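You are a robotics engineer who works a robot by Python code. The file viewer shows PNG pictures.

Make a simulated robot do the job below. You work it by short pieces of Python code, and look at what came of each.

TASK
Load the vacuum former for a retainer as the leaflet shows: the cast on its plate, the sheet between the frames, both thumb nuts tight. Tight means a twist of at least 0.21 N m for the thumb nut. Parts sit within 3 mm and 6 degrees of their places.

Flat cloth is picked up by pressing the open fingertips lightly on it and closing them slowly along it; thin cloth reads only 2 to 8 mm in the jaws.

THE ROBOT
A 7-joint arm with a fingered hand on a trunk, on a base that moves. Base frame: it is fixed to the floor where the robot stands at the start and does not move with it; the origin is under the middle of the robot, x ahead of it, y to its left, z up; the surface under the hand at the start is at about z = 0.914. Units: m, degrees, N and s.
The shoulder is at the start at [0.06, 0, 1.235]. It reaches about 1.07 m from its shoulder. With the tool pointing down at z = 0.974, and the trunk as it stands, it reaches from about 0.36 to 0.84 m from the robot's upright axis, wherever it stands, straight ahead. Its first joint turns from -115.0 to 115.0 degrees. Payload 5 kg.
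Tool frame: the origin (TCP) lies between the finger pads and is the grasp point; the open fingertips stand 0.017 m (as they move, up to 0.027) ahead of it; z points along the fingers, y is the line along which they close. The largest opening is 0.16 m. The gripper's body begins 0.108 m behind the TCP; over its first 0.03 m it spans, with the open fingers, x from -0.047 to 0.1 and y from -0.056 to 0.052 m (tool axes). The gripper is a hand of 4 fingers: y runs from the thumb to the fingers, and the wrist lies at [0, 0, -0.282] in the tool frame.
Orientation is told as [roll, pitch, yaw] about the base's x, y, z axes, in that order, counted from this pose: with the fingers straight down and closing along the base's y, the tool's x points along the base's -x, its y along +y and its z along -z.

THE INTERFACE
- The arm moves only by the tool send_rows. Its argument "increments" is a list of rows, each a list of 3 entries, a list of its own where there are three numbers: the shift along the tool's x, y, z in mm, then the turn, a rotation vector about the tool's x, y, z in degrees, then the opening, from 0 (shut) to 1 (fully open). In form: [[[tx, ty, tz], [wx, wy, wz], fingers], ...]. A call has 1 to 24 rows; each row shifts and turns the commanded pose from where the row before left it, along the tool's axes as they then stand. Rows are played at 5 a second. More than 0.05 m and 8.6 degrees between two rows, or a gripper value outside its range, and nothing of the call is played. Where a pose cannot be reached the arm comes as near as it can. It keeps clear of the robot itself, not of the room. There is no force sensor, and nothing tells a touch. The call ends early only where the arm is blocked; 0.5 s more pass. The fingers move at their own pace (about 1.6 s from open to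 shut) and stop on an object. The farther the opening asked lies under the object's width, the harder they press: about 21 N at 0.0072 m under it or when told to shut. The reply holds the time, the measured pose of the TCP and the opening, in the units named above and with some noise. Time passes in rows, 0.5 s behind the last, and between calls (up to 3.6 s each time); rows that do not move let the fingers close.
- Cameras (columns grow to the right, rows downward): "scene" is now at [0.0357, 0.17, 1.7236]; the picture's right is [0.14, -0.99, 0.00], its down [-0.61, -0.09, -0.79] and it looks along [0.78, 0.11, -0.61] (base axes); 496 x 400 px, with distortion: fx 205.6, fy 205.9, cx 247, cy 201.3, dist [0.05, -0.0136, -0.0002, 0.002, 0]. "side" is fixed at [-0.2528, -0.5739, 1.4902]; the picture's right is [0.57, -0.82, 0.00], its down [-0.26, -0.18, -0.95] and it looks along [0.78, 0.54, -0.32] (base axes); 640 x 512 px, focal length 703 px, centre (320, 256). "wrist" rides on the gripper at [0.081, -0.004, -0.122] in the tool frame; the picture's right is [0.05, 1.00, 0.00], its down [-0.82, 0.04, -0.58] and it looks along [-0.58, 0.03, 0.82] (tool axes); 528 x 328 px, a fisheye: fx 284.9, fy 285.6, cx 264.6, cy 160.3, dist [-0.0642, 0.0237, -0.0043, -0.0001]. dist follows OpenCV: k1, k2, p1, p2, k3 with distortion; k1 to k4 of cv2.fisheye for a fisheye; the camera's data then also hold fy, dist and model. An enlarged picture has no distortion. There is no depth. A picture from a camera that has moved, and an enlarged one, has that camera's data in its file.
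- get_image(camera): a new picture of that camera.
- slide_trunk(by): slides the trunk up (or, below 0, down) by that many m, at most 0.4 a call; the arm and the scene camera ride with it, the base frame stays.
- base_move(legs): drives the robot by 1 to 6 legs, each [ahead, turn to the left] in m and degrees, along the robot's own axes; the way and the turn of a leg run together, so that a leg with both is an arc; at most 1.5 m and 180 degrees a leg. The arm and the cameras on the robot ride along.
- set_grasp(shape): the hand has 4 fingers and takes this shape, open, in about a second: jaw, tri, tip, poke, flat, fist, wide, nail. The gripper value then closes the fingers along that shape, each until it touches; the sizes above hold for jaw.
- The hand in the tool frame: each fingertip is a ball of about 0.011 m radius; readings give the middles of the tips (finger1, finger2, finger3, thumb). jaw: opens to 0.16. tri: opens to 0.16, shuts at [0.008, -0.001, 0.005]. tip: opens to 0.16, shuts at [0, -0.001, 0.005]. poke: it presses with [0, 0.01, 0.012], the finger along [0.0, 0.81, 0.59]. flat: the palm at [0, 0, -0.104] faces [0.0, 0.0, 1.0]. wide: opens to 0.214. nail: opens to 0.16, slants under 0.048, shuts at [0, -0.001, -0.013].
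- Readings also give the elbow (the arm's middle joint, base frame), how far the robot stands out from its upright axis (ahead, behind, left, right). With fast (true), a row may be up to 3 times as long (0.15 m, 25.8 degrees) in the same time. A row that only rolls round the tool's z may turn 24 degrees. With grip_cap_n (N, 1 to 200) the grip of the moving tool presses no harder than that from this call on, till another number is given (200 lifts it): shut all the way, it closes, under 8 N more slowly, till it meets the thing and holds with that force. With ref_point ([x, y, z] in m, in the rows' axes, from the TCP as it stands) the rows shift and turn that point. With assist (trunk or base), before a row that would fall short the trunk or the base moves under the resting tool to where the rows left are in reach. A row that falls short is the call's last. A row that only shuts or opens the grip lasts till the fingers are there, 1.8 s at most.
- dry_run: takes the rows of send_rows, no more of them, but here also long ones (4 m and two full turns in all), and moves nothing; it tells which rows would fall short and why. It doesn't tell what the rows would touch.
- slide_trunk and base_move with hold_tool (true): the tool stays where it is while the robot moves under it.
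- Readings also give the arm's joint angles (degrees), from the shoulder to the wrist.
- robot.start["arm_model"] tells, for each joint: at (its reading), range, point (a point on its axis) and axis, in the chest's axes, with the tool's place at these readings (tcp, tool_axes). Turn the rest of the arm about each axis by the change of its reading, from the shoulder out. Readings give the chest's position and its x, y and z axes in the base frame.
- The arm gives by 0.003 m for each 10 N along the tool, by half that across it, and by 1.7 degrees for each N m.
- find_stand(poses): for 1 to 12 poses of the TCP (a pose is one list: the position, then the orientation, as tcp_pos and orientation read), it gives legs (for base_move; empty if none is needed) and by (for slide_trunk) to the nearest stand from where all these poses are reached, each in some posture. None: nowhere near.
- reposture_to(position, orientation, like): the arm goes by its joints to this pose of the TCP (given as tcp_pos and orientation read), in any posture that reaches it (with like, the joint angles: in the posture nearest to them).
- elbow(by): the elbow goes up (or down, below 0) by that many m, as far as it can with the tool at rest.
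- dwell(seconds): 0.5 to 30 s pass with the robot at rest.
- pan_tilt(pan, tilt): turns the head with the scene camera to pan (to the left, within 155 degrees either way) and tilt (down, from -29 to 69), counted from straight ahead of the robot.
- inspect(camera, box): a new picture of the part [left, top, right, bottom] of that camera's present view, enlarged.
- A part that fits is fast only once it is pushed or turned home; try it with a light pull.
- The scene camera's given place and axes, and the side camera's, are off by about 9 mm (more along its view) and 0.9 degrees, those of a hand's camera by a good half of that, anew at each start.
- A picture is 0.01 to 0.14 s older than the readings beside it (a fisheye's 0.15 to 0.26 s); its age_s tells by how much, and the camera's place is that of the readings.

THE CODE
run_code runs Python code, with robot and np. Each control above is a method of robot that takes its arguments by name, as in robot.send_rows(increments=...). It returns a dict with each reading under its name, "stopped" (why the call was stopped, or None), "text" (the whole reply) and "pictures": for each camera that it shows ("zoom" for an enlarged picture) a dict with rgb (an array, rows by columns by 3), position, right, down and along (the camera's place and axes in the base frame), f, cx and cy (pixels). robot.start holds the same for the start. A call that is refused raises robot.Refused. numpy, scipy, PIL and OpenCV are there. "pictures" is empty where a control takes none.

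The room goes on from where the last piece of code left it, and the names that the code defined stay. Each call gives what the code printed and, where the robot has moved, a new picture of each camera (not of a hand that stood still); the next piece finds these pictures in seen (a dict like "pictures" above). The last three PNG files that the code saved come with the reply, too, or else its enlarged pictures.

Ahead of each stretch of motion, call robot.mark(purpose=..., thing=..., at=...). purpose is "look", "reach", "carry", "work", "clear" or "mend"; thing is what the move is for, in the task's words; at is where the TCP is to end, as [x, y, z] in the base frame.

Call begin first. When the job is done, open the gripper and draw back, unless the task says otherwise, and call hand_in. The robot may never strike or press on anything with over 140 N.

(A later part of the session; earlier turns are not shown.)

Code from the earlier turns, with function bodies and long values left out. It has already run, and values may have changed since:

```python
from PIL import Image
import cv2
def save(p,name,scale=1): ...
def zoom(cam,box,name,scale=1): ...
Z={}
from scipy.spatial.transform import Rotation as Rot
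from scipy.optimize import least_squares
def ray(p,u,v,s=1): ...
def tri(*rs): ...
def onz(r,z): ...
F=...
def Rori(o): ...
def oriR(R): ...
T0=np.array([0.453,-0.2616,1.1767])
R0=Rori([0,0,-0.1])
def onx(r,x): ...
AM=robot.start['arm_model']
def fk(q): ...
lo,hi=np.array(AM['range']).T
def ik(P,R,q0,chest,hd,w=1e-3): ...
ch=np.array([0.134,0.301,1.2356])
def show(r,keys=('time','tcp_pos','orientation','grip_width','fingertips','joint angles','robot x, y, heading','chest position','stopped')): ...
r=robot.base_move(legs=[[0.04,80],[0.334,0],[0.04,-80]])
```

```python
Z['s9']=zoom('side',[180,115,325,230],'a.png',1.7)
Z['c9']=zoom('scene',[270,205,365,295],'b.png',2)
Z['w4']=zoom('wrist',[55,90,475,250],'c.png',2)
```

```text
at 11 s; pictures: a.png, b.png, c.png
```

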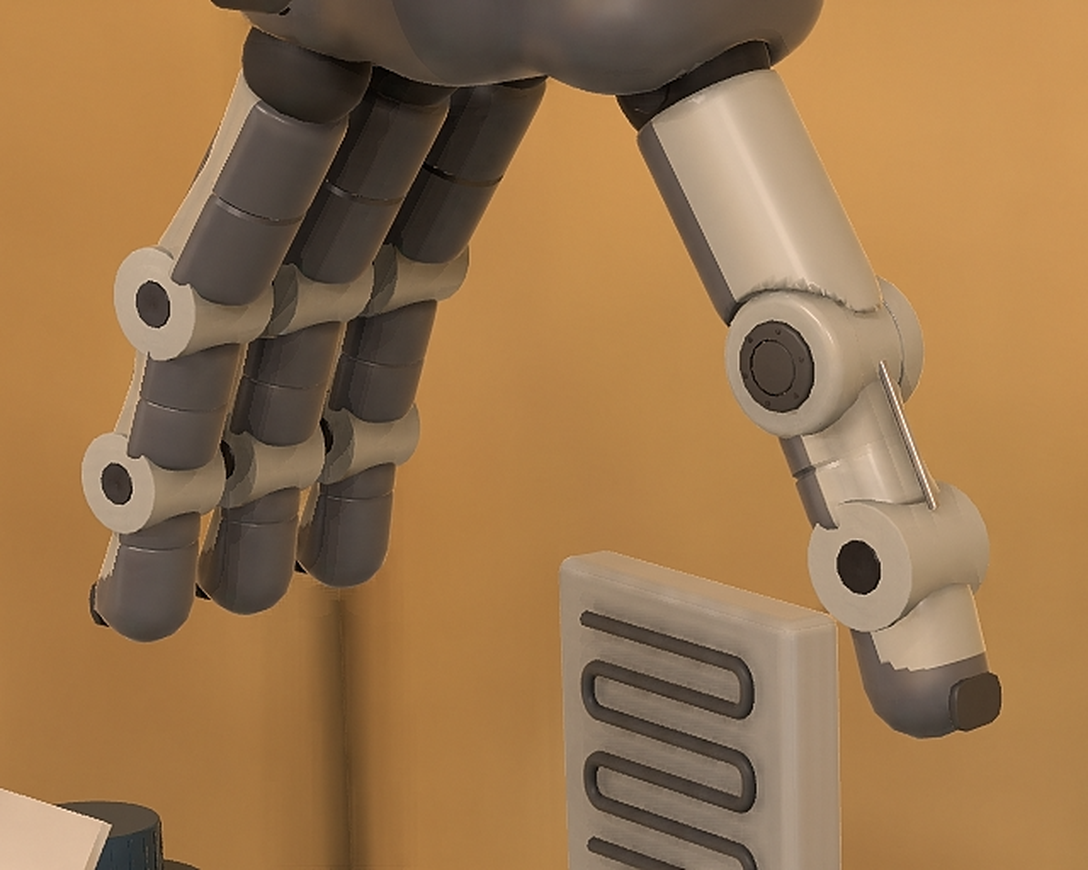

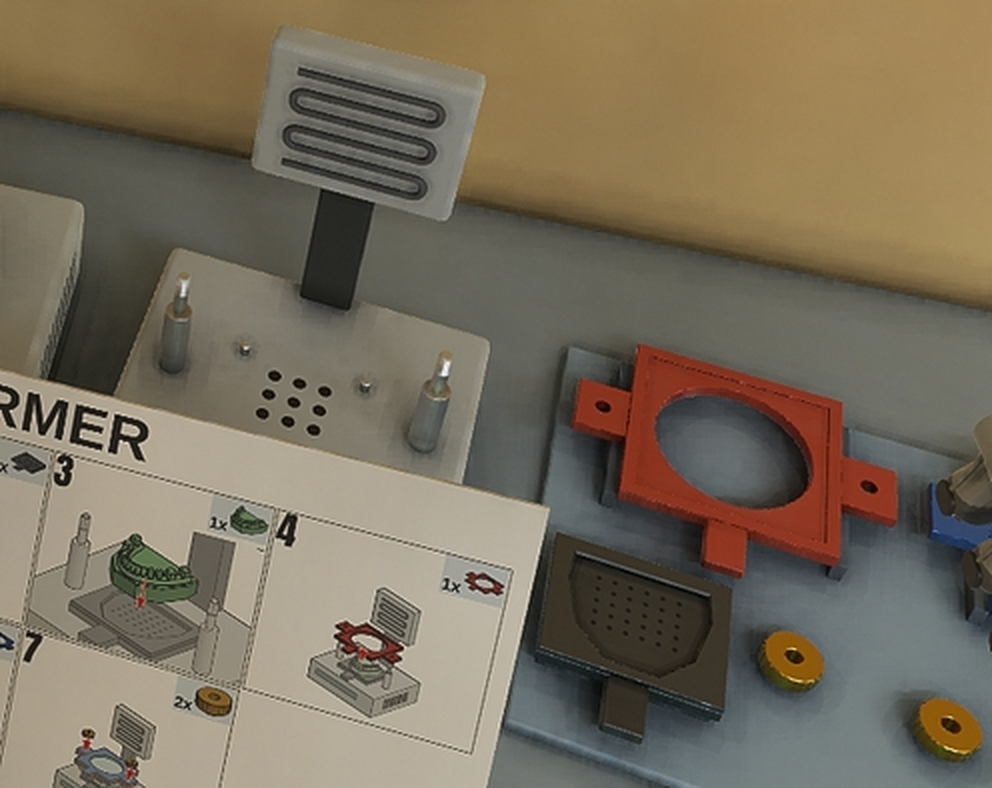

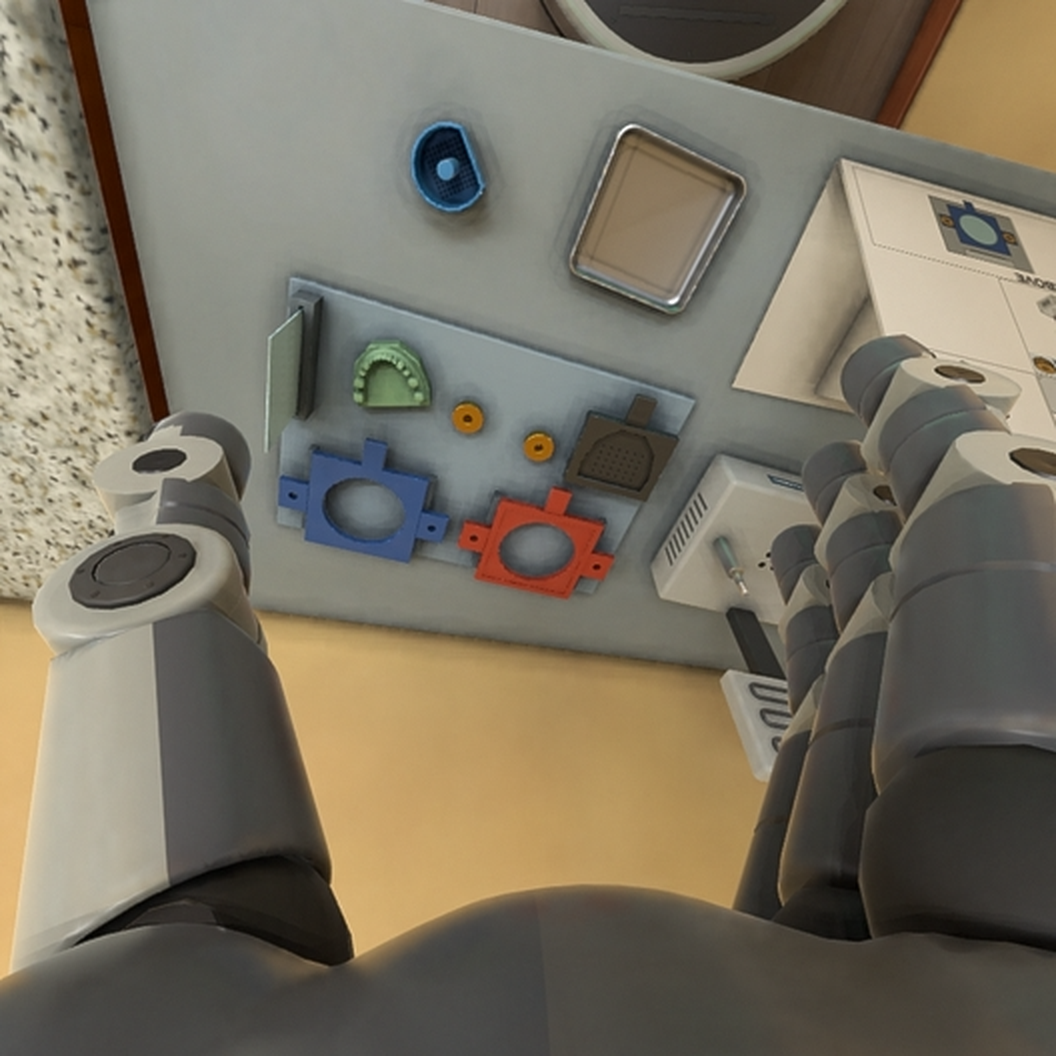

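```python
SC={'s':1.7,'c':2,'w':2}
def camR(p):
    M=np.array([p['right'],p['down'],p['along']]).T
    U,_,Vt=np.linalg.svd(M);return U@Vt
CAL={'s':np.zeros(6),'c':np.zeros(6),'w':np.zeros(6)}
def campose(k,cal=None):
    p=Z[k];c=(cal or CAL)[k[0]];R=camR(p)
    return np.array(p['position'])+R@c[:3], R@Rot.from_rotvec(c[3:]).as_matrix()
def proj(k,X,cal=None):
    o,R=campose(k,cal);p=Z[k];x=(np.atleast_2d(X)-o)@R
    return np.squeeze((x[:,:2]/x[:,2:]*p['f']+[p['cx'],p['cy']])*SC[k[0]])
def ry(k,u,v):
    o,R=campose(k);p=Z[k];s=SC[k[0]];d=R@np.array([(u/s-p['cx'])/p['f'],(v/s-p['cy'])/p['f'],1]);return o,d/np.linalg.norm(d)
OBS=[]
for n,v in F.items():
    for a,u,w in v: OBS.append((n,a,u,w))
def add(k,**kw):
    for n,(u,v) in kw.items(): OBS.append((n,k,u,v))
add('s5',coil=(356,184));add('c6',coil=(291,192))
add('w0',bluHR=(217,759),bluHL=(541,831),bluFR=(190,854),bluFL=(438,908),sheetFT=(399,737),sheetNT=(577,497))
add('s3',sheetNT=(262,313))
add('w1',nut2=(145,238),nut1=(431,356),plNR=(638,221),plNL=(997,323),plFL=(864,572),plFR=(532,486),redHR=(170,718),redHL=(665,834),redNR=(279,569),redNL=(695,670),redFL=(549,964),redFR=(172,881))
add('c2',redFR=(786,156))
add('w2',sheetNT=(217,252),sheetFT=(206,629),bluHR=(294,769),bluHL=(747,876),bluFR=(332,914),bluFL=(674,990),bluNR=(358,629),bluNL=(739,723),nut2=(866,518),redHR=(886,909))
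add('w3',postR=(486,452),shR=(461,398),hFR=(526,377))
add('c9',postL=(184,275),postR=(446,355),hFL=(274,376),hFM=(299,384),hFR=(325,391),hMM=(293,402),redHL=(603,407),redHR=(869,486),nut1=(794,656),nut2=(951,724),coil=(299,71),pinL=(245,346),pinR=(366,382),redFL=(639,345),plFL=(556,534),plFR=(733,582))
add('s1',hMM=(490,486));add('c1',pinR=(583,395))
KNOWN={}
def toolpose_from_wrist(p):
    R=camR(p)@RW.T; return np.array(p['position'])-R@PW,R
pw=robot.start['pictures']['wrist']; RW=R0.T@camR(pw); PW=np.array([0.081,-0.004,-0.122])
print(RW.T)
T1,R1=toolpose_from_wrist(Z['w1']);print(T1,oriR(R1))
tips=np.array([[0.0302,0.0897,0.0065],[-0.0003,0.0899,0.0068],[-0.03,0.0902,0.0065],[0,-0.0922,0.0038]])
for i,(a,b) in enumerate(zip([(137,555),(207,516),(270,479),(940,697)],[(147,596),(246,569),(343,543),(920,686)])):
    KNOWN['t0_%d'%i]=T0+R0@tips[i];KNOWN['t1_%d'%i]=T1+R1@tips[i]
    OBS.append(('t0_%d'%i,'s4',*a));OBS.append(('t1_%d'%i,'s9',*b))
PT={}
SAMEZ=[['postL','postR'],['shL','shR'],['plFL','plFR','plNR','plNL'],['redNL','redNR','redFL','redFR'],['redHL','redHR','bluHL','bluHR','bluFL','bluFR','bluNR','bluNL'],['nut1','nut2'],['hFL','hFM','hFR','hMM']]
def BA(verbose=True):
    names=sorted({o[0] for o in OBS if o[0] not in KNOWN}); names=[n for n in names if sum(o[0]==n for o in OBS)>1]
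    for n in names:
        if n not in PT: PT[n]=tri(*[ry(k,u,v) for m,k,u,v in OBS if m==n])[0]
    ob=[o for o in OBS if o[0] in names or o[0] in KNOWN]
    ks=sorted({o[1] for o in ob}); idx={n:i for i,n in enumerate(names)}
    grp={k:[o for o in ob if o[1]==k] for k in ks}
    # one small pose error per robot pose
    pk=sorted({(k[0],)+tuple(np.round(Z[k]['position'],4)) for k in ks if k[0]!='s'}); pid={k:pk.index((k[0],)+tuple(np.round(Z[k]['position'],4))) for k in ks if k[0]!='s'}
    def un(x): return {'s':x[:6],'c':x[6:12],'w':x[12:18]},x[18:18+3*len(names)].reshape(-1,3),x[18+3*len(names):].reshape(-1,6)
    def f(x,ret=False):
        cal,P,E=un(x);res=[];lab=[]
        for k in ks:
            X=np.array([KNOWN[o[0]] if o[0] in KNOWN else P[idx[o[0]]] for o in grp[k]])
            c=dict(cal)
            if k in pid: c[k[0]]=cal[k[0]]+E[pid[k]]
            e=np.atleast_2d(proj(k,X,c))-np.array([o[2:4] for o in grp[k]])
            wgt=np.array([[0.3] if o[0] in KNOWN else [1] for o in grp[k]])
            res.append((e*wgt).ravel()/1.5);lab+=[(o[0],k,ee) for o,ee in zip(grp[k],e)]
        if ret: return lab
        for c,s in (('s',1),('c',1),('w',.6)): res.append(cal[c]/np.array([.006,.006,.009,.011,.011,.011])/s)
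        res.append((E/np.array([.0003]*3+[.0005]*3)).ravel())
        for g in SAMEZ:
            z=np.array([P[idx[n],2] for n in g if n in idx]);res.append((z-z.mean())/.0004)
        return np.concatenate(res)
    x0=np.r_[CAL['s'],CAL['c'],CAL['w'],np.array([PT[n] for n in names]).ravel(),np.zeros(6*len(pk))]
    s=least_squares(f,x0,loss='soft_l1',x_scale=0.001,max_nfev=40);cal,P,E=un(s.x)
    CAL.update({k:v.copy() for k,v in cal.items()});PT.update({n:P[i].copy() for n,i in idx.items()})
    lab=f(s.x,True)
    if verbose:
        for c in CAL: print(c,CAL[c][:3]*1000,np.degrees(CAL[c][3:]))
        print('rms',np.sqrt(np.mean([l[2]@l[2] for l in lab])),[(a,b,e.round(1)) for a,b,e in lab if np.linalg.norm(e)>3.5])
        print('pose errs',(E*1000).round(2))
BA()
for n in PT: print(n,PT[n])
```

```text
[[ 0.0517  0.9987 -0.0017]
 [-0.8152  0.0412 -0.5777]
 [-0.5768  0.0312  0.8163]]
[0.5597 0.1138 1.247 ] [-0.0515  0.1127 -0.4693]
s [-0.9242 -3.9986 -4.9881] [ 0.3274 -0.1671 -0.1   ]
c [  2.8917   0.5437 -15.7731] [-0.2363 -0.28   -0.1271]
w [-1.8723  1.5233 -0.0773] [-0.0392 -0.1804  0.4408]
rms 2.0930651903838497 [('plNL', 'c2', array([ 0.6, -3.7])), ('plFR', 'c9', array([-1.1,  6.4])), ('t0_0', 's4', array([0.7, 4.2])), ('t0_1', 's4', array([-3.8,  4.4])), ('t0_2', 's4', array([-6.7,  3.1])), ('t0_3', 's4', array([ 5.3, -6. ])), ('t1_3', 's9', array([  4. , -11.5]))]
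pose errs [[ 0.1  -0.03 -0.03  0.04  0.32 -0.12]
 [-0.09  0.03  0.03 -0.04 -0.33  0.12]
 [ 0.06 -0.02  0.02  0.11  0.14 -0.09]
 [-0.07  0.03 -0.02 -0.12 -0.16  0.12]]
baseR [0.8263 0.3269 0.9443]
bluFL [ 0.8958 -0.0125  0.9115]
bluFR [ 0.8648 -0.1262  0.9116]
bluHL [0.8433 0.0178 0.9117]
bluHR [ 0.804  -0.1254  0.9119]
bluNL [0.7817 0.0188 0.9112]
bluNR [ 0.7511 -0.0946  0.9115]
coil [0.9283 0.418  1.1283]
hFL [0.8651 0.4094 0.9432]
hFM [0.8612 0.395  0.9432]
hFR [0.8573 0.3803 0.9433]
hMM [0.8469 0.399  0.9432]
nut1 [0.7417 0.1318 0.9051]
nut2 [0.7117 0.0609 0.9053]
pinL [0.8804 0.4263 0.9495]
pinR [0.8621 0.3569 0.9497]
plFL [0.7985 0.2489 0.9125]
plFR [0.7748 0.1587 0.9124]
plNL [0.7233 0.2696 0.9126]
plNR [0.6993 0.1786 0.9126]
postL [0.866  0.4703 1.0205]
postR [0.8269 0.3275 1.0205]
redFL [0.9481 0.177  0.9122]
redFR [0.9174 0.0634 0.9121]
redHL [0.8947 0.2074 0.9117]
redHR [0.856  0.0643 0.9116]
redNL [0.8338 0.2083 0.9122]
redNR [0.8031 0.0942 0.912 ]
shL [0.8658 0.4701 0.9908]
shR [0.827  0.3274 0.9908]
sheetFT [ 0.706  -0.0985  0.9896]
sheetNT [ 0.609  -0.072   0.9899]
at 11 s; pictures: none, as the robot has not moved
```

```python
robot.mark(purpose='reach',thing='plate',at=[0.732,0.219,0.915])
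r=robot.set_grasp(shape='tip'); show(r)
Z['s10']=zoom('side',[150,60,350,220],'a.png',1.7)
Z['s11']=zoom('side',[170,0,320,120],'b.png',1.7)
```

```text
time 11.6
tcp_pos [0.5597, 0.1136, 1.2446]
orientation [0.0, 0.0, -0.4]
grip_width 0.1601
fingertips [[0.0308, 0.121, -0.0119], [-0.0003, 0.0898, 0.0059], [-0.0307, 0.1204, -0.0122], [0.0003, -0.0925, 0.0034]]
joint angles [13.8, 10.8, -22.1, 108.1, -15.7, 72.9, -148.0]
robot x, y, heading [0.1121, 0.3765, -0.5]
chest position [0.1087, 0.3775, 1.3036]
stopped None
at 12 s; pictures: scene, wrist, side, a.png, b.png
```

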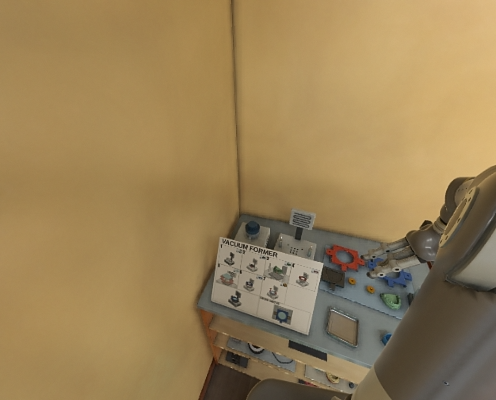

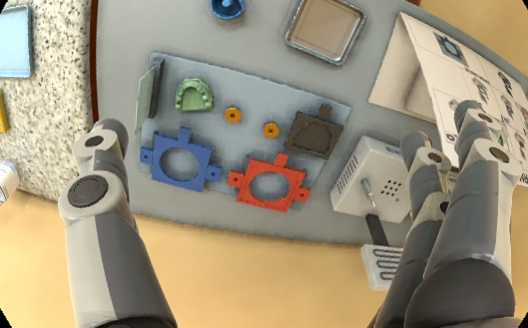

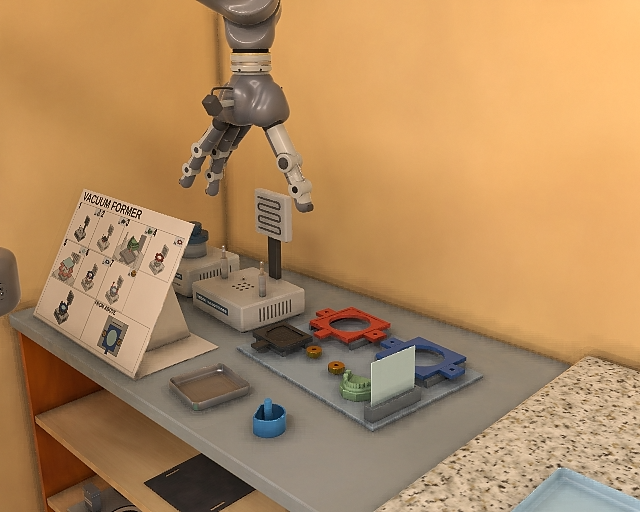

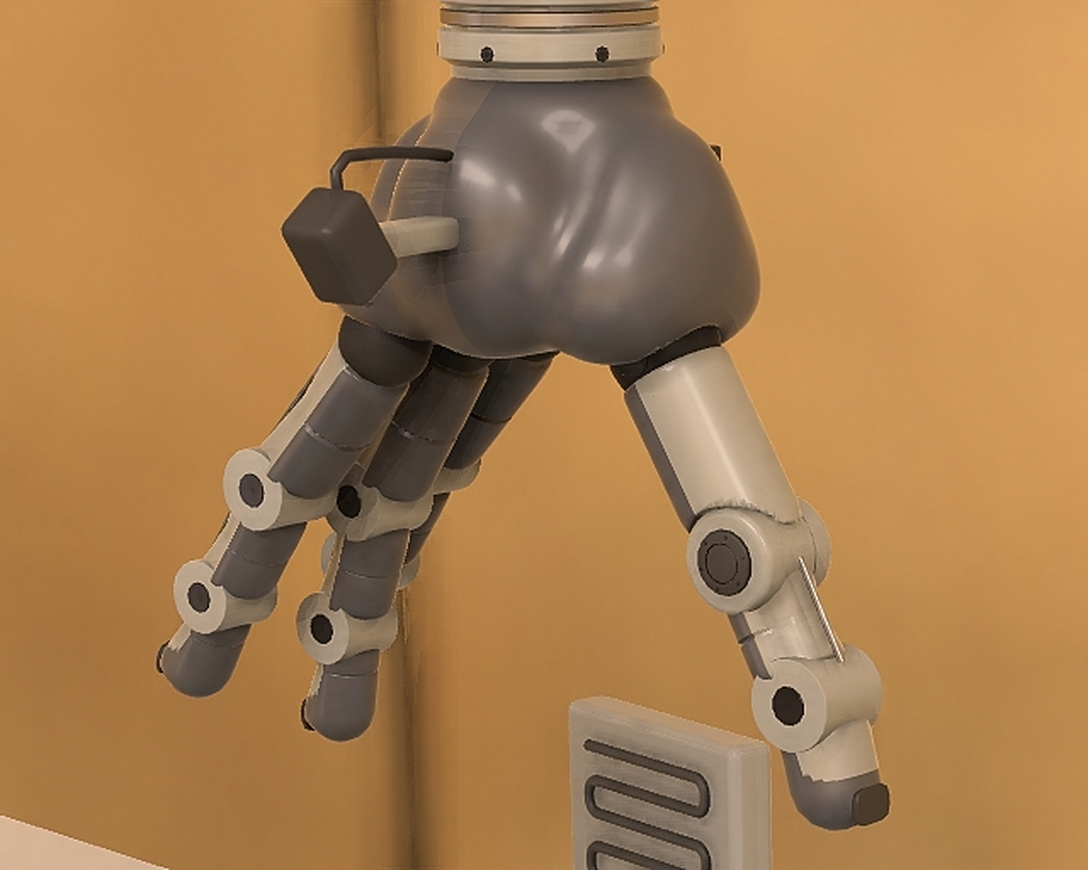

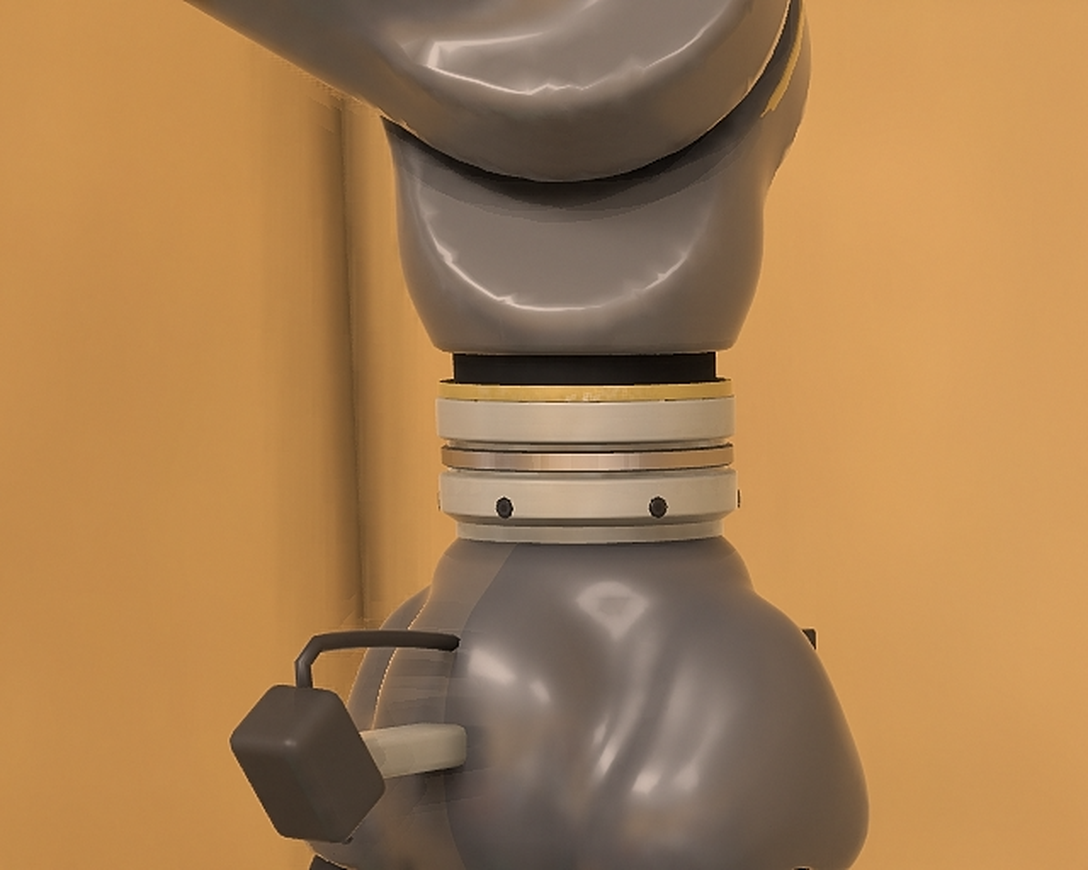

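```python
for n,(a,b) in {'leafTL':((83,189),(135,107)),'leafTR':((193,223),(428,175)),'leafBR':((133,378),(393,404)),'leafbackR':((218,346),(448,287))}.items():
    add('s0',**{n:(a[0]*1.7,a[1]*1.7)});add('c5',**{n:b})
add('c9',leafTR=(549,507))
add('s5',heatTL=(325,103),heatTR=(652,203),heatBR=(662,678));add('c6',heatTL=(236,124),heatTR=(656,230),heatBR=(665,561))
BA(False)
ez=np.array([0,0,1.])
def setformer():
    global FC,U,V,FY
    FC=(PT['postL']+PT['postR']+PT['shL']+PT['shR'])/4;FC[2]=PT['hMM'][2]
    V=PT['postL']+PT['shL']-PT['postR']-PT['shR'];V[2]=0;V/=np.linalg.norm(V);U=np.cross(V,ez);FY=np.degrees(np.arctan2(U[1],U[0]))
setformer()
def loc(X): d=np.array(X)-FC;return np.array([d@U,d@V,d[2]])*1000
def glob(u,v,z): return FC+(u*U+v*V+z*ez)/1000
for n in ['leafTL','leafTR','leafBR','leafbackR','heatTL','heatTR','heatBR','pinL','pinR','postL','shL']: print(n,PT[n],loc(PT[n]).round(1))
def grid(o,a,b,h=0.004):
    na=max(2,int(np.linalg.norm(a)/h)+1);nb=max(2,int(np.linalg.norm(b)/h)+1)
    return (o+np.linspace(0,1,na)[:,None,None]*a+np.linspace(0,1,nb)[None,:,None]*b).reshape(-1,3)
def boxpts(u0,u1,v0,v1,z0,z1,h=0.003):
    o=glob(u0,v0,z0);a=glob(u1,v0,z0)-o;b=glob(u0,v1,z0)-o;c=glob(u0,v0,z1)-o
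    return np.vstack([grid(o,a,b,h),grid(o+c,a,b,h),grid(o,a,c,h),grid(o+b,a,c,h),grid(o,b,c,h),grid(o+a,b,c,h)])
def cyl(c,r,z0,z1):
    return np.array([[c[0]+r*np.cos(t),c[1]+r*np.sin(t),z] for t in np.linspace(0,2*np.pi,16,endpoint=False) for z in np.arange(z0,z1+.001,.002)])
from scipy.spatial import cKDTree
def mkobs():
    global OB
    L=PT['leafTL']-PT['leafTR']
    OB={'leaflet':np.vstack([grid(PT['leafTR'],L,PT['leafBR']-PT['leafTR']),grid(PT['leafTR'],L,PT['leafbackR']-PT['leafTR'])]),
    'heater':np.vstack([boxpts(76,96,-57,57,84,201),boxpts(72,76,-43,43,98,188),boxpts(78,94,-15,15,0,84)]),
    'posts':np.vstack([cyl(PT[p],.004,FC[2]+.047,FC[2]+.077) for p in('postL','postR')]+[cyl(PT[p],.008,FC[2],FC[2]+.047) for p in('postL','postR')]),
    'former':boxpts(-80,95,-90,90,-55,0,.004),
    'sheet':grid(PT['sheetNT'],PT['sheetFT']-PT['sheetNT'],-0.1*ez)}
    OB={k:cKDTree(v) for k,v in OB.items()}
mkobs()
def chain(x,k,tip,l1,l2,l3,sg):
    dip=np.array([tip[0]-sg*0.003,tip[1]-l3]);k=np.array(k);d=np.linalg.norm(dip-k);e=(dip-k)/d
    a=min(l1,(l1*l1-l2*l2+d*d)/(2*d));h=np.sqrt(l1*l1-a*a);pip=k+a*e+sg*h*np.array([e[1],-e[0]])
    P=[k,pip,dip,np.array(tip)];out=[]
    for i in range(3):
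        for t in np.linspace(0,1,7): out.append([x,*(P[i]*(1-t)+P[i+1]*t)])
    return np.array(out)
def handsph(w,shape='tip'):
    S=[]
    for x in (-.03,0,.03):
        if x==0 or shape=='jaw': c=chain(x,(.036,-.109),(w/2+.010,.006),.061,.04,.028,1)
        else: c=np.array([[x,.036+.085*t,-.109+.097*t] for t in np.linspace(0,1,21)])
        S+=[[*p,r] for p,r in zip(c,np.r_[[.015]*9,[.0135]*7,[.012,.0115,.011,.011,.011]])]
    c=chain(0,(-.04,-.11),(-w/2-.012,.004),.06,.041,.027,-1);S+=[[*p,r] for p,r in zip(c,np.r_[[.018]*9,[.016]*7,[.013,.012,.0115,.0115,.0115]])]
    S+=[[x,y,z,.022] for x in np.linspace(-.026,.026,4) for y in np.linspace(-.034,.031,5) for z in(-.125,-.145)]
    S+=[[.086,-.004,-.128,.02],[.06,-.004,-.128,.012]]+[[0,0,z,.039] for z in np.arange(-.26,-.16,.02)]+[[0,0,-.282,.06]]
    return np.array(S)
def clear(poses,shape='tip',skip=()):
    out={}
    for i,(P,R,w) in enumerate(poses):
        S=handsph(w,shape);X=S[:,:3]@R.T+P
        for k,t in OB.items():
            if k in skip: continue
            dd=t.query(X)[0]-S[:,3];d=dd.min()
            if k not in out or d*1000<out[k][0]: out[k]=(round(d*1000,1),i,tuple((S[dd.argmin(),:3]*1000).round().astype(int).tolist()))
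    return out
def Rz(a): return Rot.from_euler('z',a,degrees=True).as_matrix()
def Rg(yaw,pitch): # camera on the far side, wrist leaning back by pitch; yaw = heading of the part's depth axis
    return Rz(yaw)@Rot.from_euler('y',-pitch,degrees=True).as_matrix()@Rori([0,0,180])
BALL=np.array([0,-0.001,0.005])
def tcp_for(ball,R): return np.array(ball)-R@BALL
for p in (20,25,28):
  for u in (-22,-26):
    R=Rg(FY,p);print(p,u,clear([(tcp_for(glob(u,0,12),R),R,w) for w in (.094,.106)]))
```

```text
leafTL [0.7067 0.7379 1.1468] [-223.9  290.2  203.1]
leafTR [0.635  0.328  1.1483] [-185.1 -124.1  204.7]
leafBR [0.4889 0.3541 0.8872] [-332.9 -137.4  -56.4]
leafbackR [0.6768 0.3201 0.8868] [-142.7 -120.7  -56.8]
heatTL [0.9356 0.4325 1.1422] [ 77.4  55.8 198.6]
heatTR [0.9076 0.3259 1.141 ] [ 78.5 -54.4 197.3]
heatBR [0.9086 0.3258 1.0431] [ 79.5 -54.2  99.4]
pinL [0.8802 0.4265 0.95  ] [25.5 35.4  6.3]
pinR [0.8616 0.357  0.9504] [ 25.8 -36.5   6.8]
postL [0.8658 0.4706 1.0208] [ 0.  74.2 77.2]
shL [0.8657 0.4704 0.9911] [-0.  74.  47.5]
20 -22 {'leaflet': (np.float64(48.6), 1, (0, 0, -282)), 'heater': (np.float64(38.7), 1, (86, -4, -128)), 'posts': (np.float64(0.0), 0, (30, 83, -56)), 'former': (np.float64(0.1), 0, (0, 57, 6)), 'sheet': (np.float64(384.1), 0, (-30, 121, -12))}
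20 -26 {'leaflet': (np.float64(45.8), 0, (0, 0, -282)), 'heater': (np.float64(42.7), 1, (86, -4, -128)), 'posts': (np.float64(3.5), 0, (30, 83, -56)), 'former': (np.float64(0.2), 0, (0, 57, 6)), 'sheet': (np.float64(384.1), 0, (-30, 121, -12))}
25 -22 {'leaflet': (np.float64(26.2), 1, (0, 0, -282)), 'heater': (np.float64(52.3), 1, (86, -4, -128)), 'posts': (np.float64(4.8), 1, (0, 63, 6)), 'former': (np.float64(0.2), 0, (0, 57, 6)), 'sheet': (np.float64(384.1), 0, (-30, 121, -12))}
25 -26 {'leaflet': (np.float64(23.8), 1, (0, 0, -282)), 'heater': (np.float64(56.3), 1, (86, -4, -128)), 'posts': (np.float64(8.5), 1, (0, 63, 6)), 'former': (np.float64(0.2), 0, (0, 57, 6)), 'sheet': (np.float64(384.1), 0, (-30, 121, -12))}
28 -22 {'leaflet': (np.float64(12.9), 0, (0, 0, -282)), 'heater': (np.float64(60.5), 0, (86, -4, -128)), 'posts': (np.float64(4.7), 1, (0, 63, 6)), 'former': (np.float64(0.2), 0, (0, 57, 6)), 'sheet': (np.float64(384.1), 0, (-30, 121, -12))}
28 -26 {'leaflet': (np.float64(10.8), 0, (0, 0, -282)), 'heater': (np.float64(64.5), 0, (86, -4, -128)), 'posts': (np.float64(8.5), 1, (0, 63, 6)), 'former': (np.float64(0.2), 0, (0, 57, 6)), 'sheet': (np.float64(384.1), 0, (-30, 121, -12))}
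at 12 s; pictures: none, as the robot has not moved
```

```python
from scipy.spatial.transform import Slerp
ST={'P':T1.copy(),'R':R1.copy(),'g':1.0}
def mkrows(poses,P=None,R=None):
    P=ST['P'] if P is None else P;R=ST['R'] if R is None else R;rows=[]
    for p,r,w in poses:
        rows.append([(R.T@(p-P)*1000).round(3).tolist(),Rot.from_matrix(R.T@r).as_rotvec(degrees=True).round(4).tolist(),float(np.clip(w/0.16,0,1))]);P,R=p,r
    return rows
LAST={}
def play(poses,**kw):
    for i in range(0,len(poses),24):
        part=poses[i:i+24];r=robot.send_rows(increments=mkrows(part),**kw)
        ST.update(P=part[-1][0].copy(),R=part[-1][1].copy(),g=part[-1][2]/0.16);LAST['r']=r
        if r['stopped']: print('STOPPED',r['text']);return r
    return r
def meas():
    p=robot.get_image(camera='wrist')['pictures']['wrist'];return toolpose_from_wrist(p)
def rep(r):
    P,R=meas()
    print('t',r['time'],'tcp',r['tcp_pos'],r['orientation'],'w',r['grip_width'],'q',r['joint angles'],'stop',r['stopped'])
    print(' tips',r['fingertips'][1],r['fingertips'][3],' cam-derived minus commanded mm',((P-ST['P'])*1000).round(2),'rot',Rot.from_matrix(R@ST['R'].T).as_rotvec(degrees=True).round(2),'read-cmd',((np.array(r['tcp_pos'])-ST['P'])*1000).round(1),'chest',r['chest position'])
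def ss(t): t=np.clip(t,0,1);return t*t*(3-2*t)
def dry(poses):
    rows=mkrows(poses);print('max step',max(np.linalg.norm(r[0]) for r in rows),max(np.linalg.norm(r[1]) for r in rows),len(rows))
    if len(poses)>24:
        k=np.unique(np.linspace(0,len(poses)-1,24).round().astype(int));rows=mkrows([poses[i] for i in k])
    print(robot.dry_run(increments=rows)['text'])
PC=(PT['plFL']+PT['plFR']+PT['plNL']+PT['plNR'])/4
Rp=Rg(-15,23); ballg=PC-0.026*(Rz(-15)[:,0])-0.003*ez
Ppre=tcp_for(ballg,Rp)-0.06*Rp[:,2]
y0=oriR(ST['R'])[2];P0=ST['P'].copy()
poses=[]
for i in range(1,25):
    t=i/24;R=Rz(-15)@Rot.from_euler('y',-23*t,degrees=True).as_matrix()@Rz(15)@Rori([0,0,y0+(-195-y0)*t])
    P=P0+(Ppre-P0)*np.array([ss(t),ss((t-.25)/.75),ss((t-.1)/.9)])
    poses.append((P,R,0.16+(0.114-0.16)*ss((t-.2)/.7)))
print(Ppre,np.abs(poses[-1][1]-Rp).max());print(clear(poses));dry(poses)
```

```text
[0.6987 0.2263 0.9699] 2.220446049250313e-16
{'leaflet': (np.float64(8.8), 20, (0, -77, -63)), 'heater': (np.float64(170.4), 20, (86, -4, -128)), 'posts': (np.float64(94.6), 23, (0, -69, 4)), 'former': (np.float64(42.5), 23, (0, -69, 4)), 'sheet': (np.float64(168.5), 19, (-30, 121, -12))}
max step 22.917815384543093 8.174690625338675 24
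every row is in reach
fingertips at the last pose, as now bent (base frame): [[0.689, 0.103, 0.992], [0.677, 0.138, 0.963], [0.636, 0.117, 0.968], [0.724, 0.315, 0.966]]
at 12 s; pictures: scene, wrist, side
```

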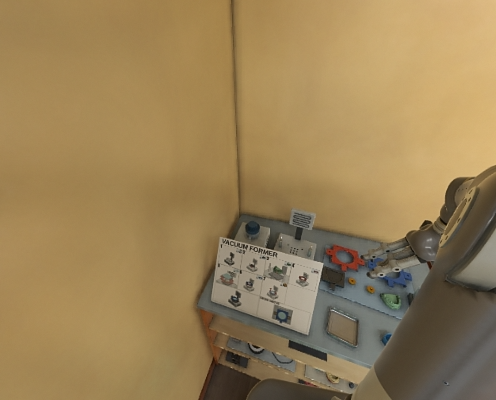

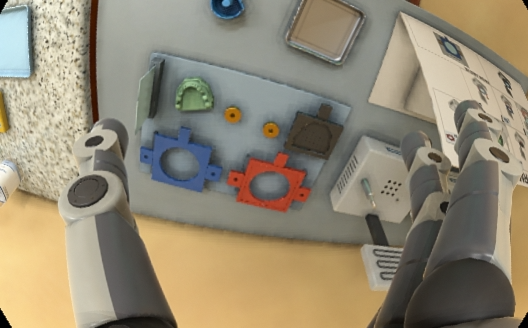

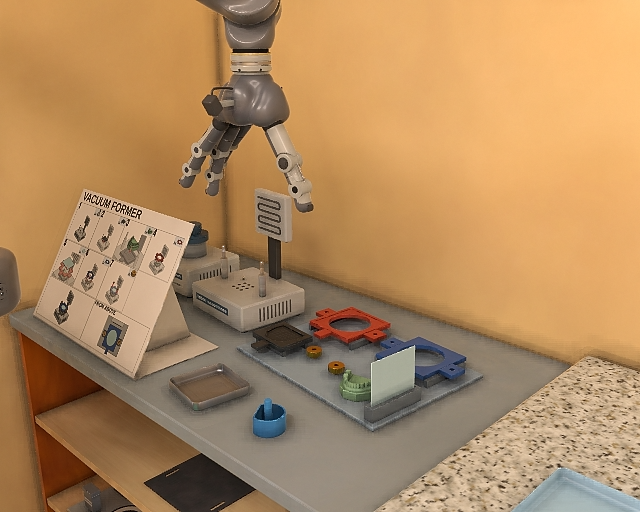

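```python
Ppre=tcp_for(ballg,Rp)+0.06*ez+0.005*U
poses=[]
for i in range(1,25):
    t=i/24;R=Rz(-15)@Rot.from_euler('y',-23*t,degrees=True).as_matrix()@Rz(15)@Rori([0,0,y0+(-195-y0)*t])
    P=P0+(Ppre-P0)*np.array([ss(t/.85),ss((t-.4)/.6),ss((t-.1)/.9)])
    poses.append((P,R,0.16+(0.114-0.16)*ss((t-.1)/.6)))
c=clear(poses);print(c)
if c['leaflet'][0]>18:
    robot.mark(purpose='reach',thing='plate',at=tcp_for(ballg,Rp).round(4).tolist())
    r=play(poses);rep(r)
```

```text
{'leaflet': (np.float64(33.6), 23, (-26, -34, -145)), 'heater': (np.float64(144.8), 19, (86, -4, -128)), 'posts': (np.float64(72.1), 23, (0, -69, 4)), 'former': (np.float64(42.4), 23, (0, -69, 4)), 'sheet': (np.float64(166.6), 19, (-30, 121, -12))}
t 16.9 tcp [0.7249, 0.2196, 0.9726] [-0.2, 22.8, 164.9] w 0.1152 q [-2.6, 41.9, -21.2, 116.9, 87.2, 14.6, 2.0] stop None
 tips [-0.0004, 0.0675, 0.0069] [0.0, -0.0695, 0.0051]  cam-derived minus commanded mm [ 2.27  0.28 -1.83] rot [ 0.3   0.11 -0.03] read-cmd [-1.3  0.7 -2.1] chest [0.1089, 0.3775, 1.3035]
at 17 s; pictures: scene, wrist, side
```

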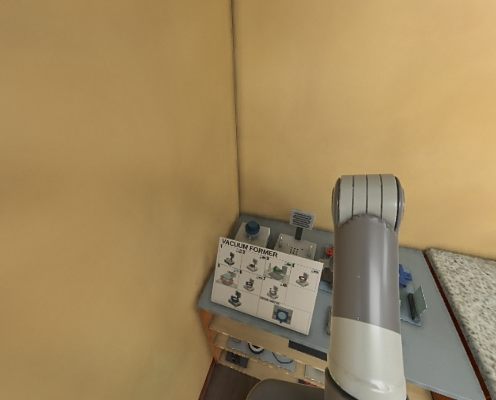

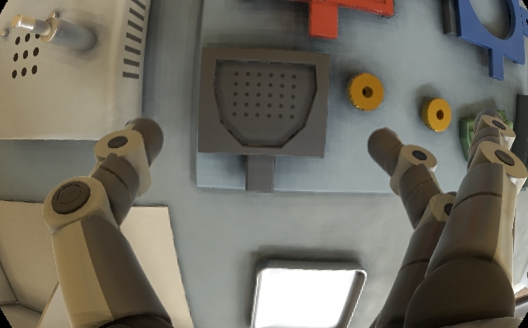

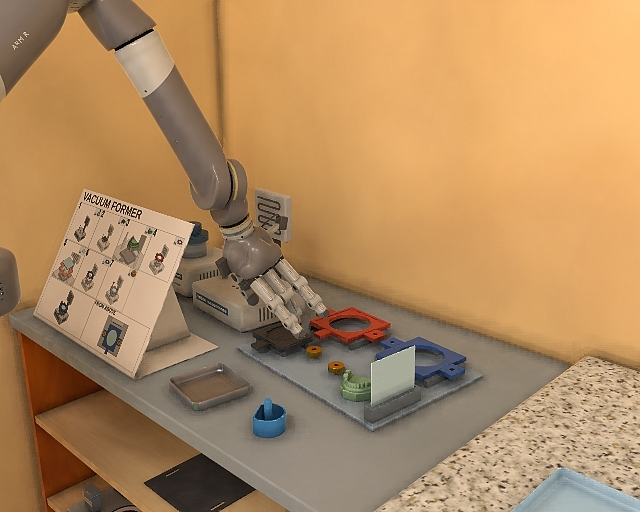

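```python
print(r['pictures']['wrist']['position'],seen['wrist']['position'],r['elbow'])
Z['w5']=zoom('wrist',[180,20,360,200],'a.png',2)
Z['w6']=zoom('wrist',[0,0,180,180],'b.png',2)
Z['w7']=zoom('wrist',[335,0,515,180],'c.png',2)
```

```text
Traceback (most recent call last):
  File "code19", line 2, in <module>
    print(r['pictures']['wrist']['position'],seen['wrist']['position'],r['elbow'])
          ~~~~~~~~~~~~~^^^^^^^^^
KeyError: 'wrist'
at 17 s; pictures: none, as the robot has not moved
```

```python
print(seen['wrist']['position'],r['elbow'])
Z['w5']=zoom('wrist',[180,20,360,200],'a.png',2)
Z['w6']=zoom('wrist',[0,0,180,180],'b.png',2)
Z['w7']=zoom('wrist',[335,0,515,180],'c.png',2)
print(Z['w5']['position'])
```

```text
[0.7557 0.2153 1.1167] [0.4535, 0.3736, 1.5691]
[0.7557 0.2153 1.1167]
at 17 s; pictures: a.png, b.png, c.png
```

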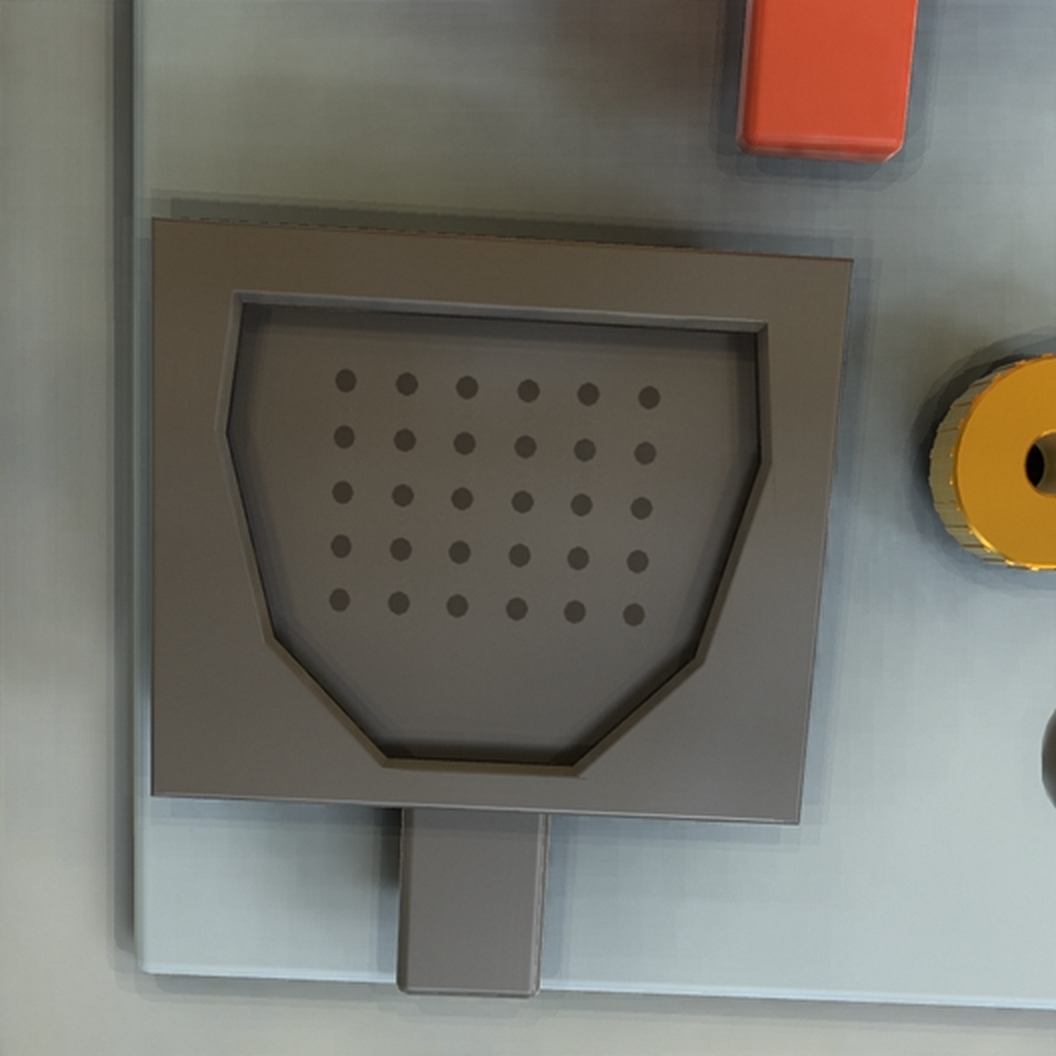

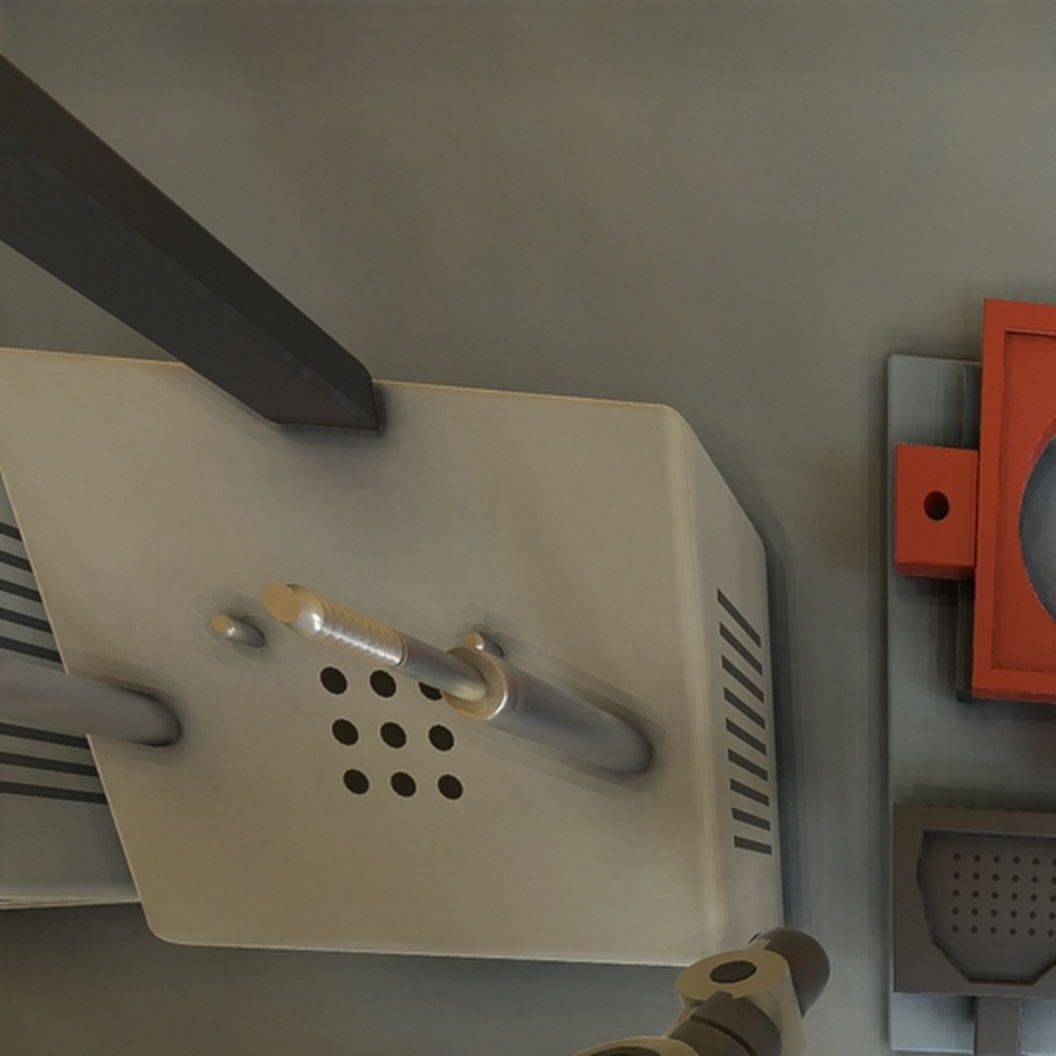

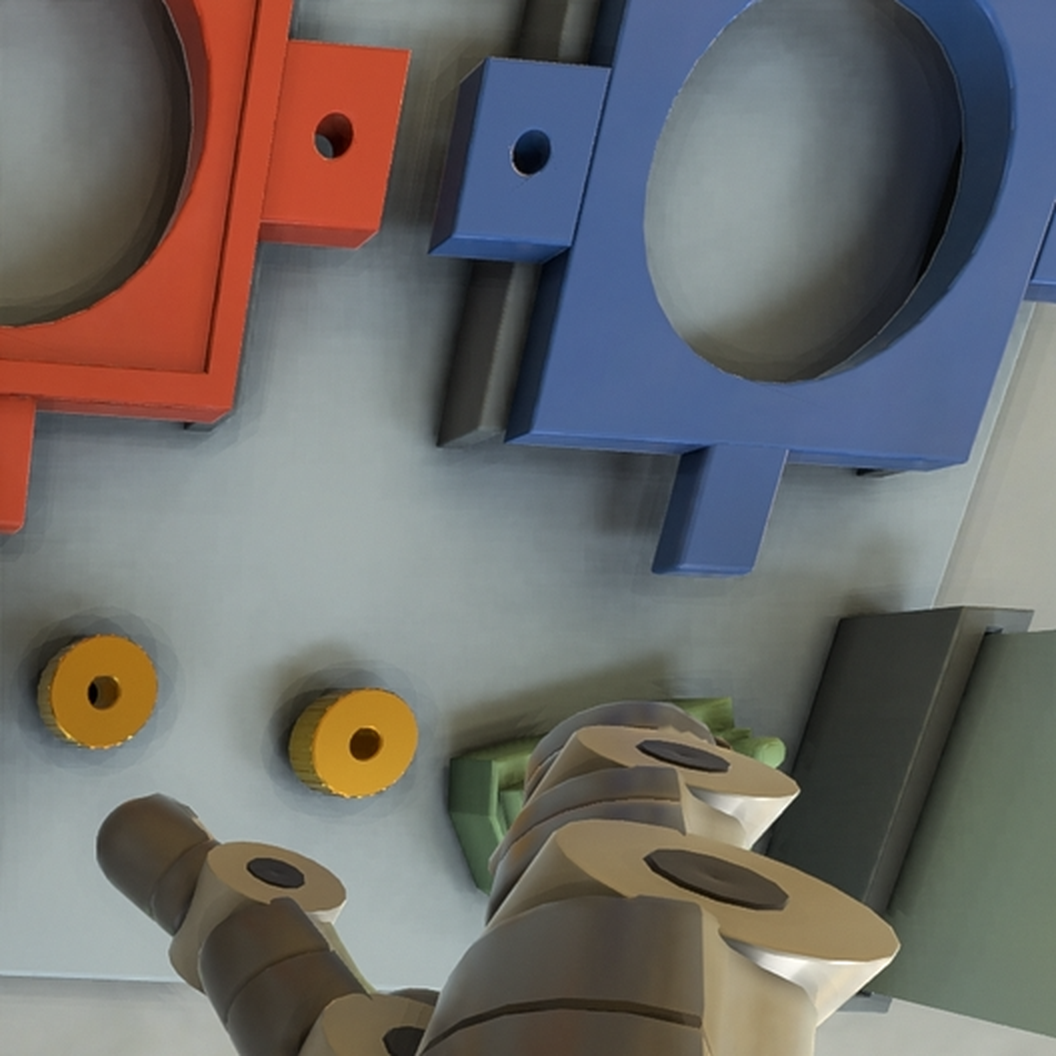

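```python
add('w5',plFL=(154,218),plFR=(853,259),plNR=(799,823),plNL=(153,795))
add('w6',postR=(283,603),hFL=(334,680),hFM=(383,684),hMM=(393,735),redHL=(936,505),redFL=(985,298),plFL=(895,804),plNL=(895,990),pinL=(223,625),pinR=(473,641))
add('w7',redHR=(334,135),bluHL=(531,152),nut1=(104,692),nut2=(366,744),redNR=(234,405),bluNL=(524,431),bluNR=(967,462))
OBS[:]=[o for o in OBS if not(o[0]=='plFR' and o[1]=='c9')]
BA();setformer();mkobs()
for n in ['plFL','plFR','plNL','plNR','postL','postR','hMM','pinL','pinR','nut1','nut2']: print(n,PT[n],loc(PT[n]).round(1))
def mark(k,pts,name,rad=None):
    im=cv2.resize(Z[k]['rgb'],None,fx=SC[k[0]],fy=SC[k[0]],interpolation=cv2.INTER_CUBIC)
    for i,X in enumerate(pts):
        q=proj(k,X)-0.5;cv2.drawMarker(im,tuple(np.round(q).astype(int)),(0,255,0),cv2.MARKER_CROSS,9,1)
        if rad:
            o,R=campose(k);d=(X-o)/np.linalg.norm(X-o);a=np.cross(d,R[:,0]);a/=np.linalg.norm(a);b=np.cross(d,a)
            for t in np.linspace(0,6.28,40): cv2.circle(im,tuple(np.round(proj(k,X+rad*(a*np.cos(t)+b*np.sin(t)))-.5).astype(int)),1,(255,0,0),-1)
    Image.fromarray(im).save(name)
Z['w8']=zoom('wrist',[115,100,185,170],'a.png',2);Z['w9']=zoom('wrist',[350,110,420,180],'b.png',2);Z['s12']=zoom('side',[240,260,340,345],'c.png',1.7)
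Tm,Rm=meas();tp=np.array(r['fingertips'])@Rm.T+Tm
mark('w8',[tp[3]],'a.png',.011);mark('w9',[tp[1]],'b.png',.011);mark('s12',tp,'c.png',.011)
```

```text
s [ 2.4969 -3.895  -0.3239] [ 0.3264 -0.3695  0.1178]
c [  4.2788  -4.635  -15.5332] [-0.4602 -0.4754  0.0213]
w [-5.0927  4.8199  0.3322] [0.2991 0.4062 0.2666]
rms 2.1785903918163023 [('plNL', 'c2', array([ 1.1, -3.8])), ('t0_0', 's4', array([1.2, 4.3])), ('t0_1', 's4', array([-2.7,  3.9])), ('t0_2', 's4', array([-5.1,  2.2])), ('t0_3', 's4', array([10.8, -7.9])), ('t1_2', 's9', array([-4.5,  1. ])), ('t1_3', 's9', array([  3. , -13.5]))]
pose errs [[ 0.12  0.03 -0.01 -0.17  0.3  -0.01]
 [-0.11 -0.04 -0.    0.15 -0.33  0.01]
 [-0.07 -0.07  0.1   0.24 -0.21  0.  ]
 [ 0.07 -0.02  0.06 -0.19 -0.22  4.93]
 [-0.02  0.12 -0.16 -0.01  0.79 -1.68]]
plFL [0.7994 0.2518 0.9121] [  -7.1 -157.4  -31. ]
plFR [0.7747 0.1612 0.9123] [  -7.1 -251.2  -30.9]
plNL [0.7241 0.2724 0.9122] [ -85.1 -157.2  -30.9]
plNR [0.6996 0.1814 0.9124] [ -84.9 -251.5  -30.8]
postL [0.867  0.4733 1.0203] [ 0.1 74.1 77.2]
postR [0.8281 0.3302 1.0202] [  0.  -74.2  77.1]
hMM [0.8472 0.4018 0.9431] [-0.3 -0.1  0. ]
pinL [0.8816 0.4296 0.9494] [25.6 35.8  6.3]
pinR [0.8632 0.3599 0.949 ] [ 26.1 -36.3   5.9]
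nut1 [0.742  0.1345 0.9048] [ -31.7 -285.6  -38.3]
nut2 [0.712  0.0635 0.9049] [ -42.  -362.   -38.2]
at 17 s; pictures: a.png, b.png, c.png
```

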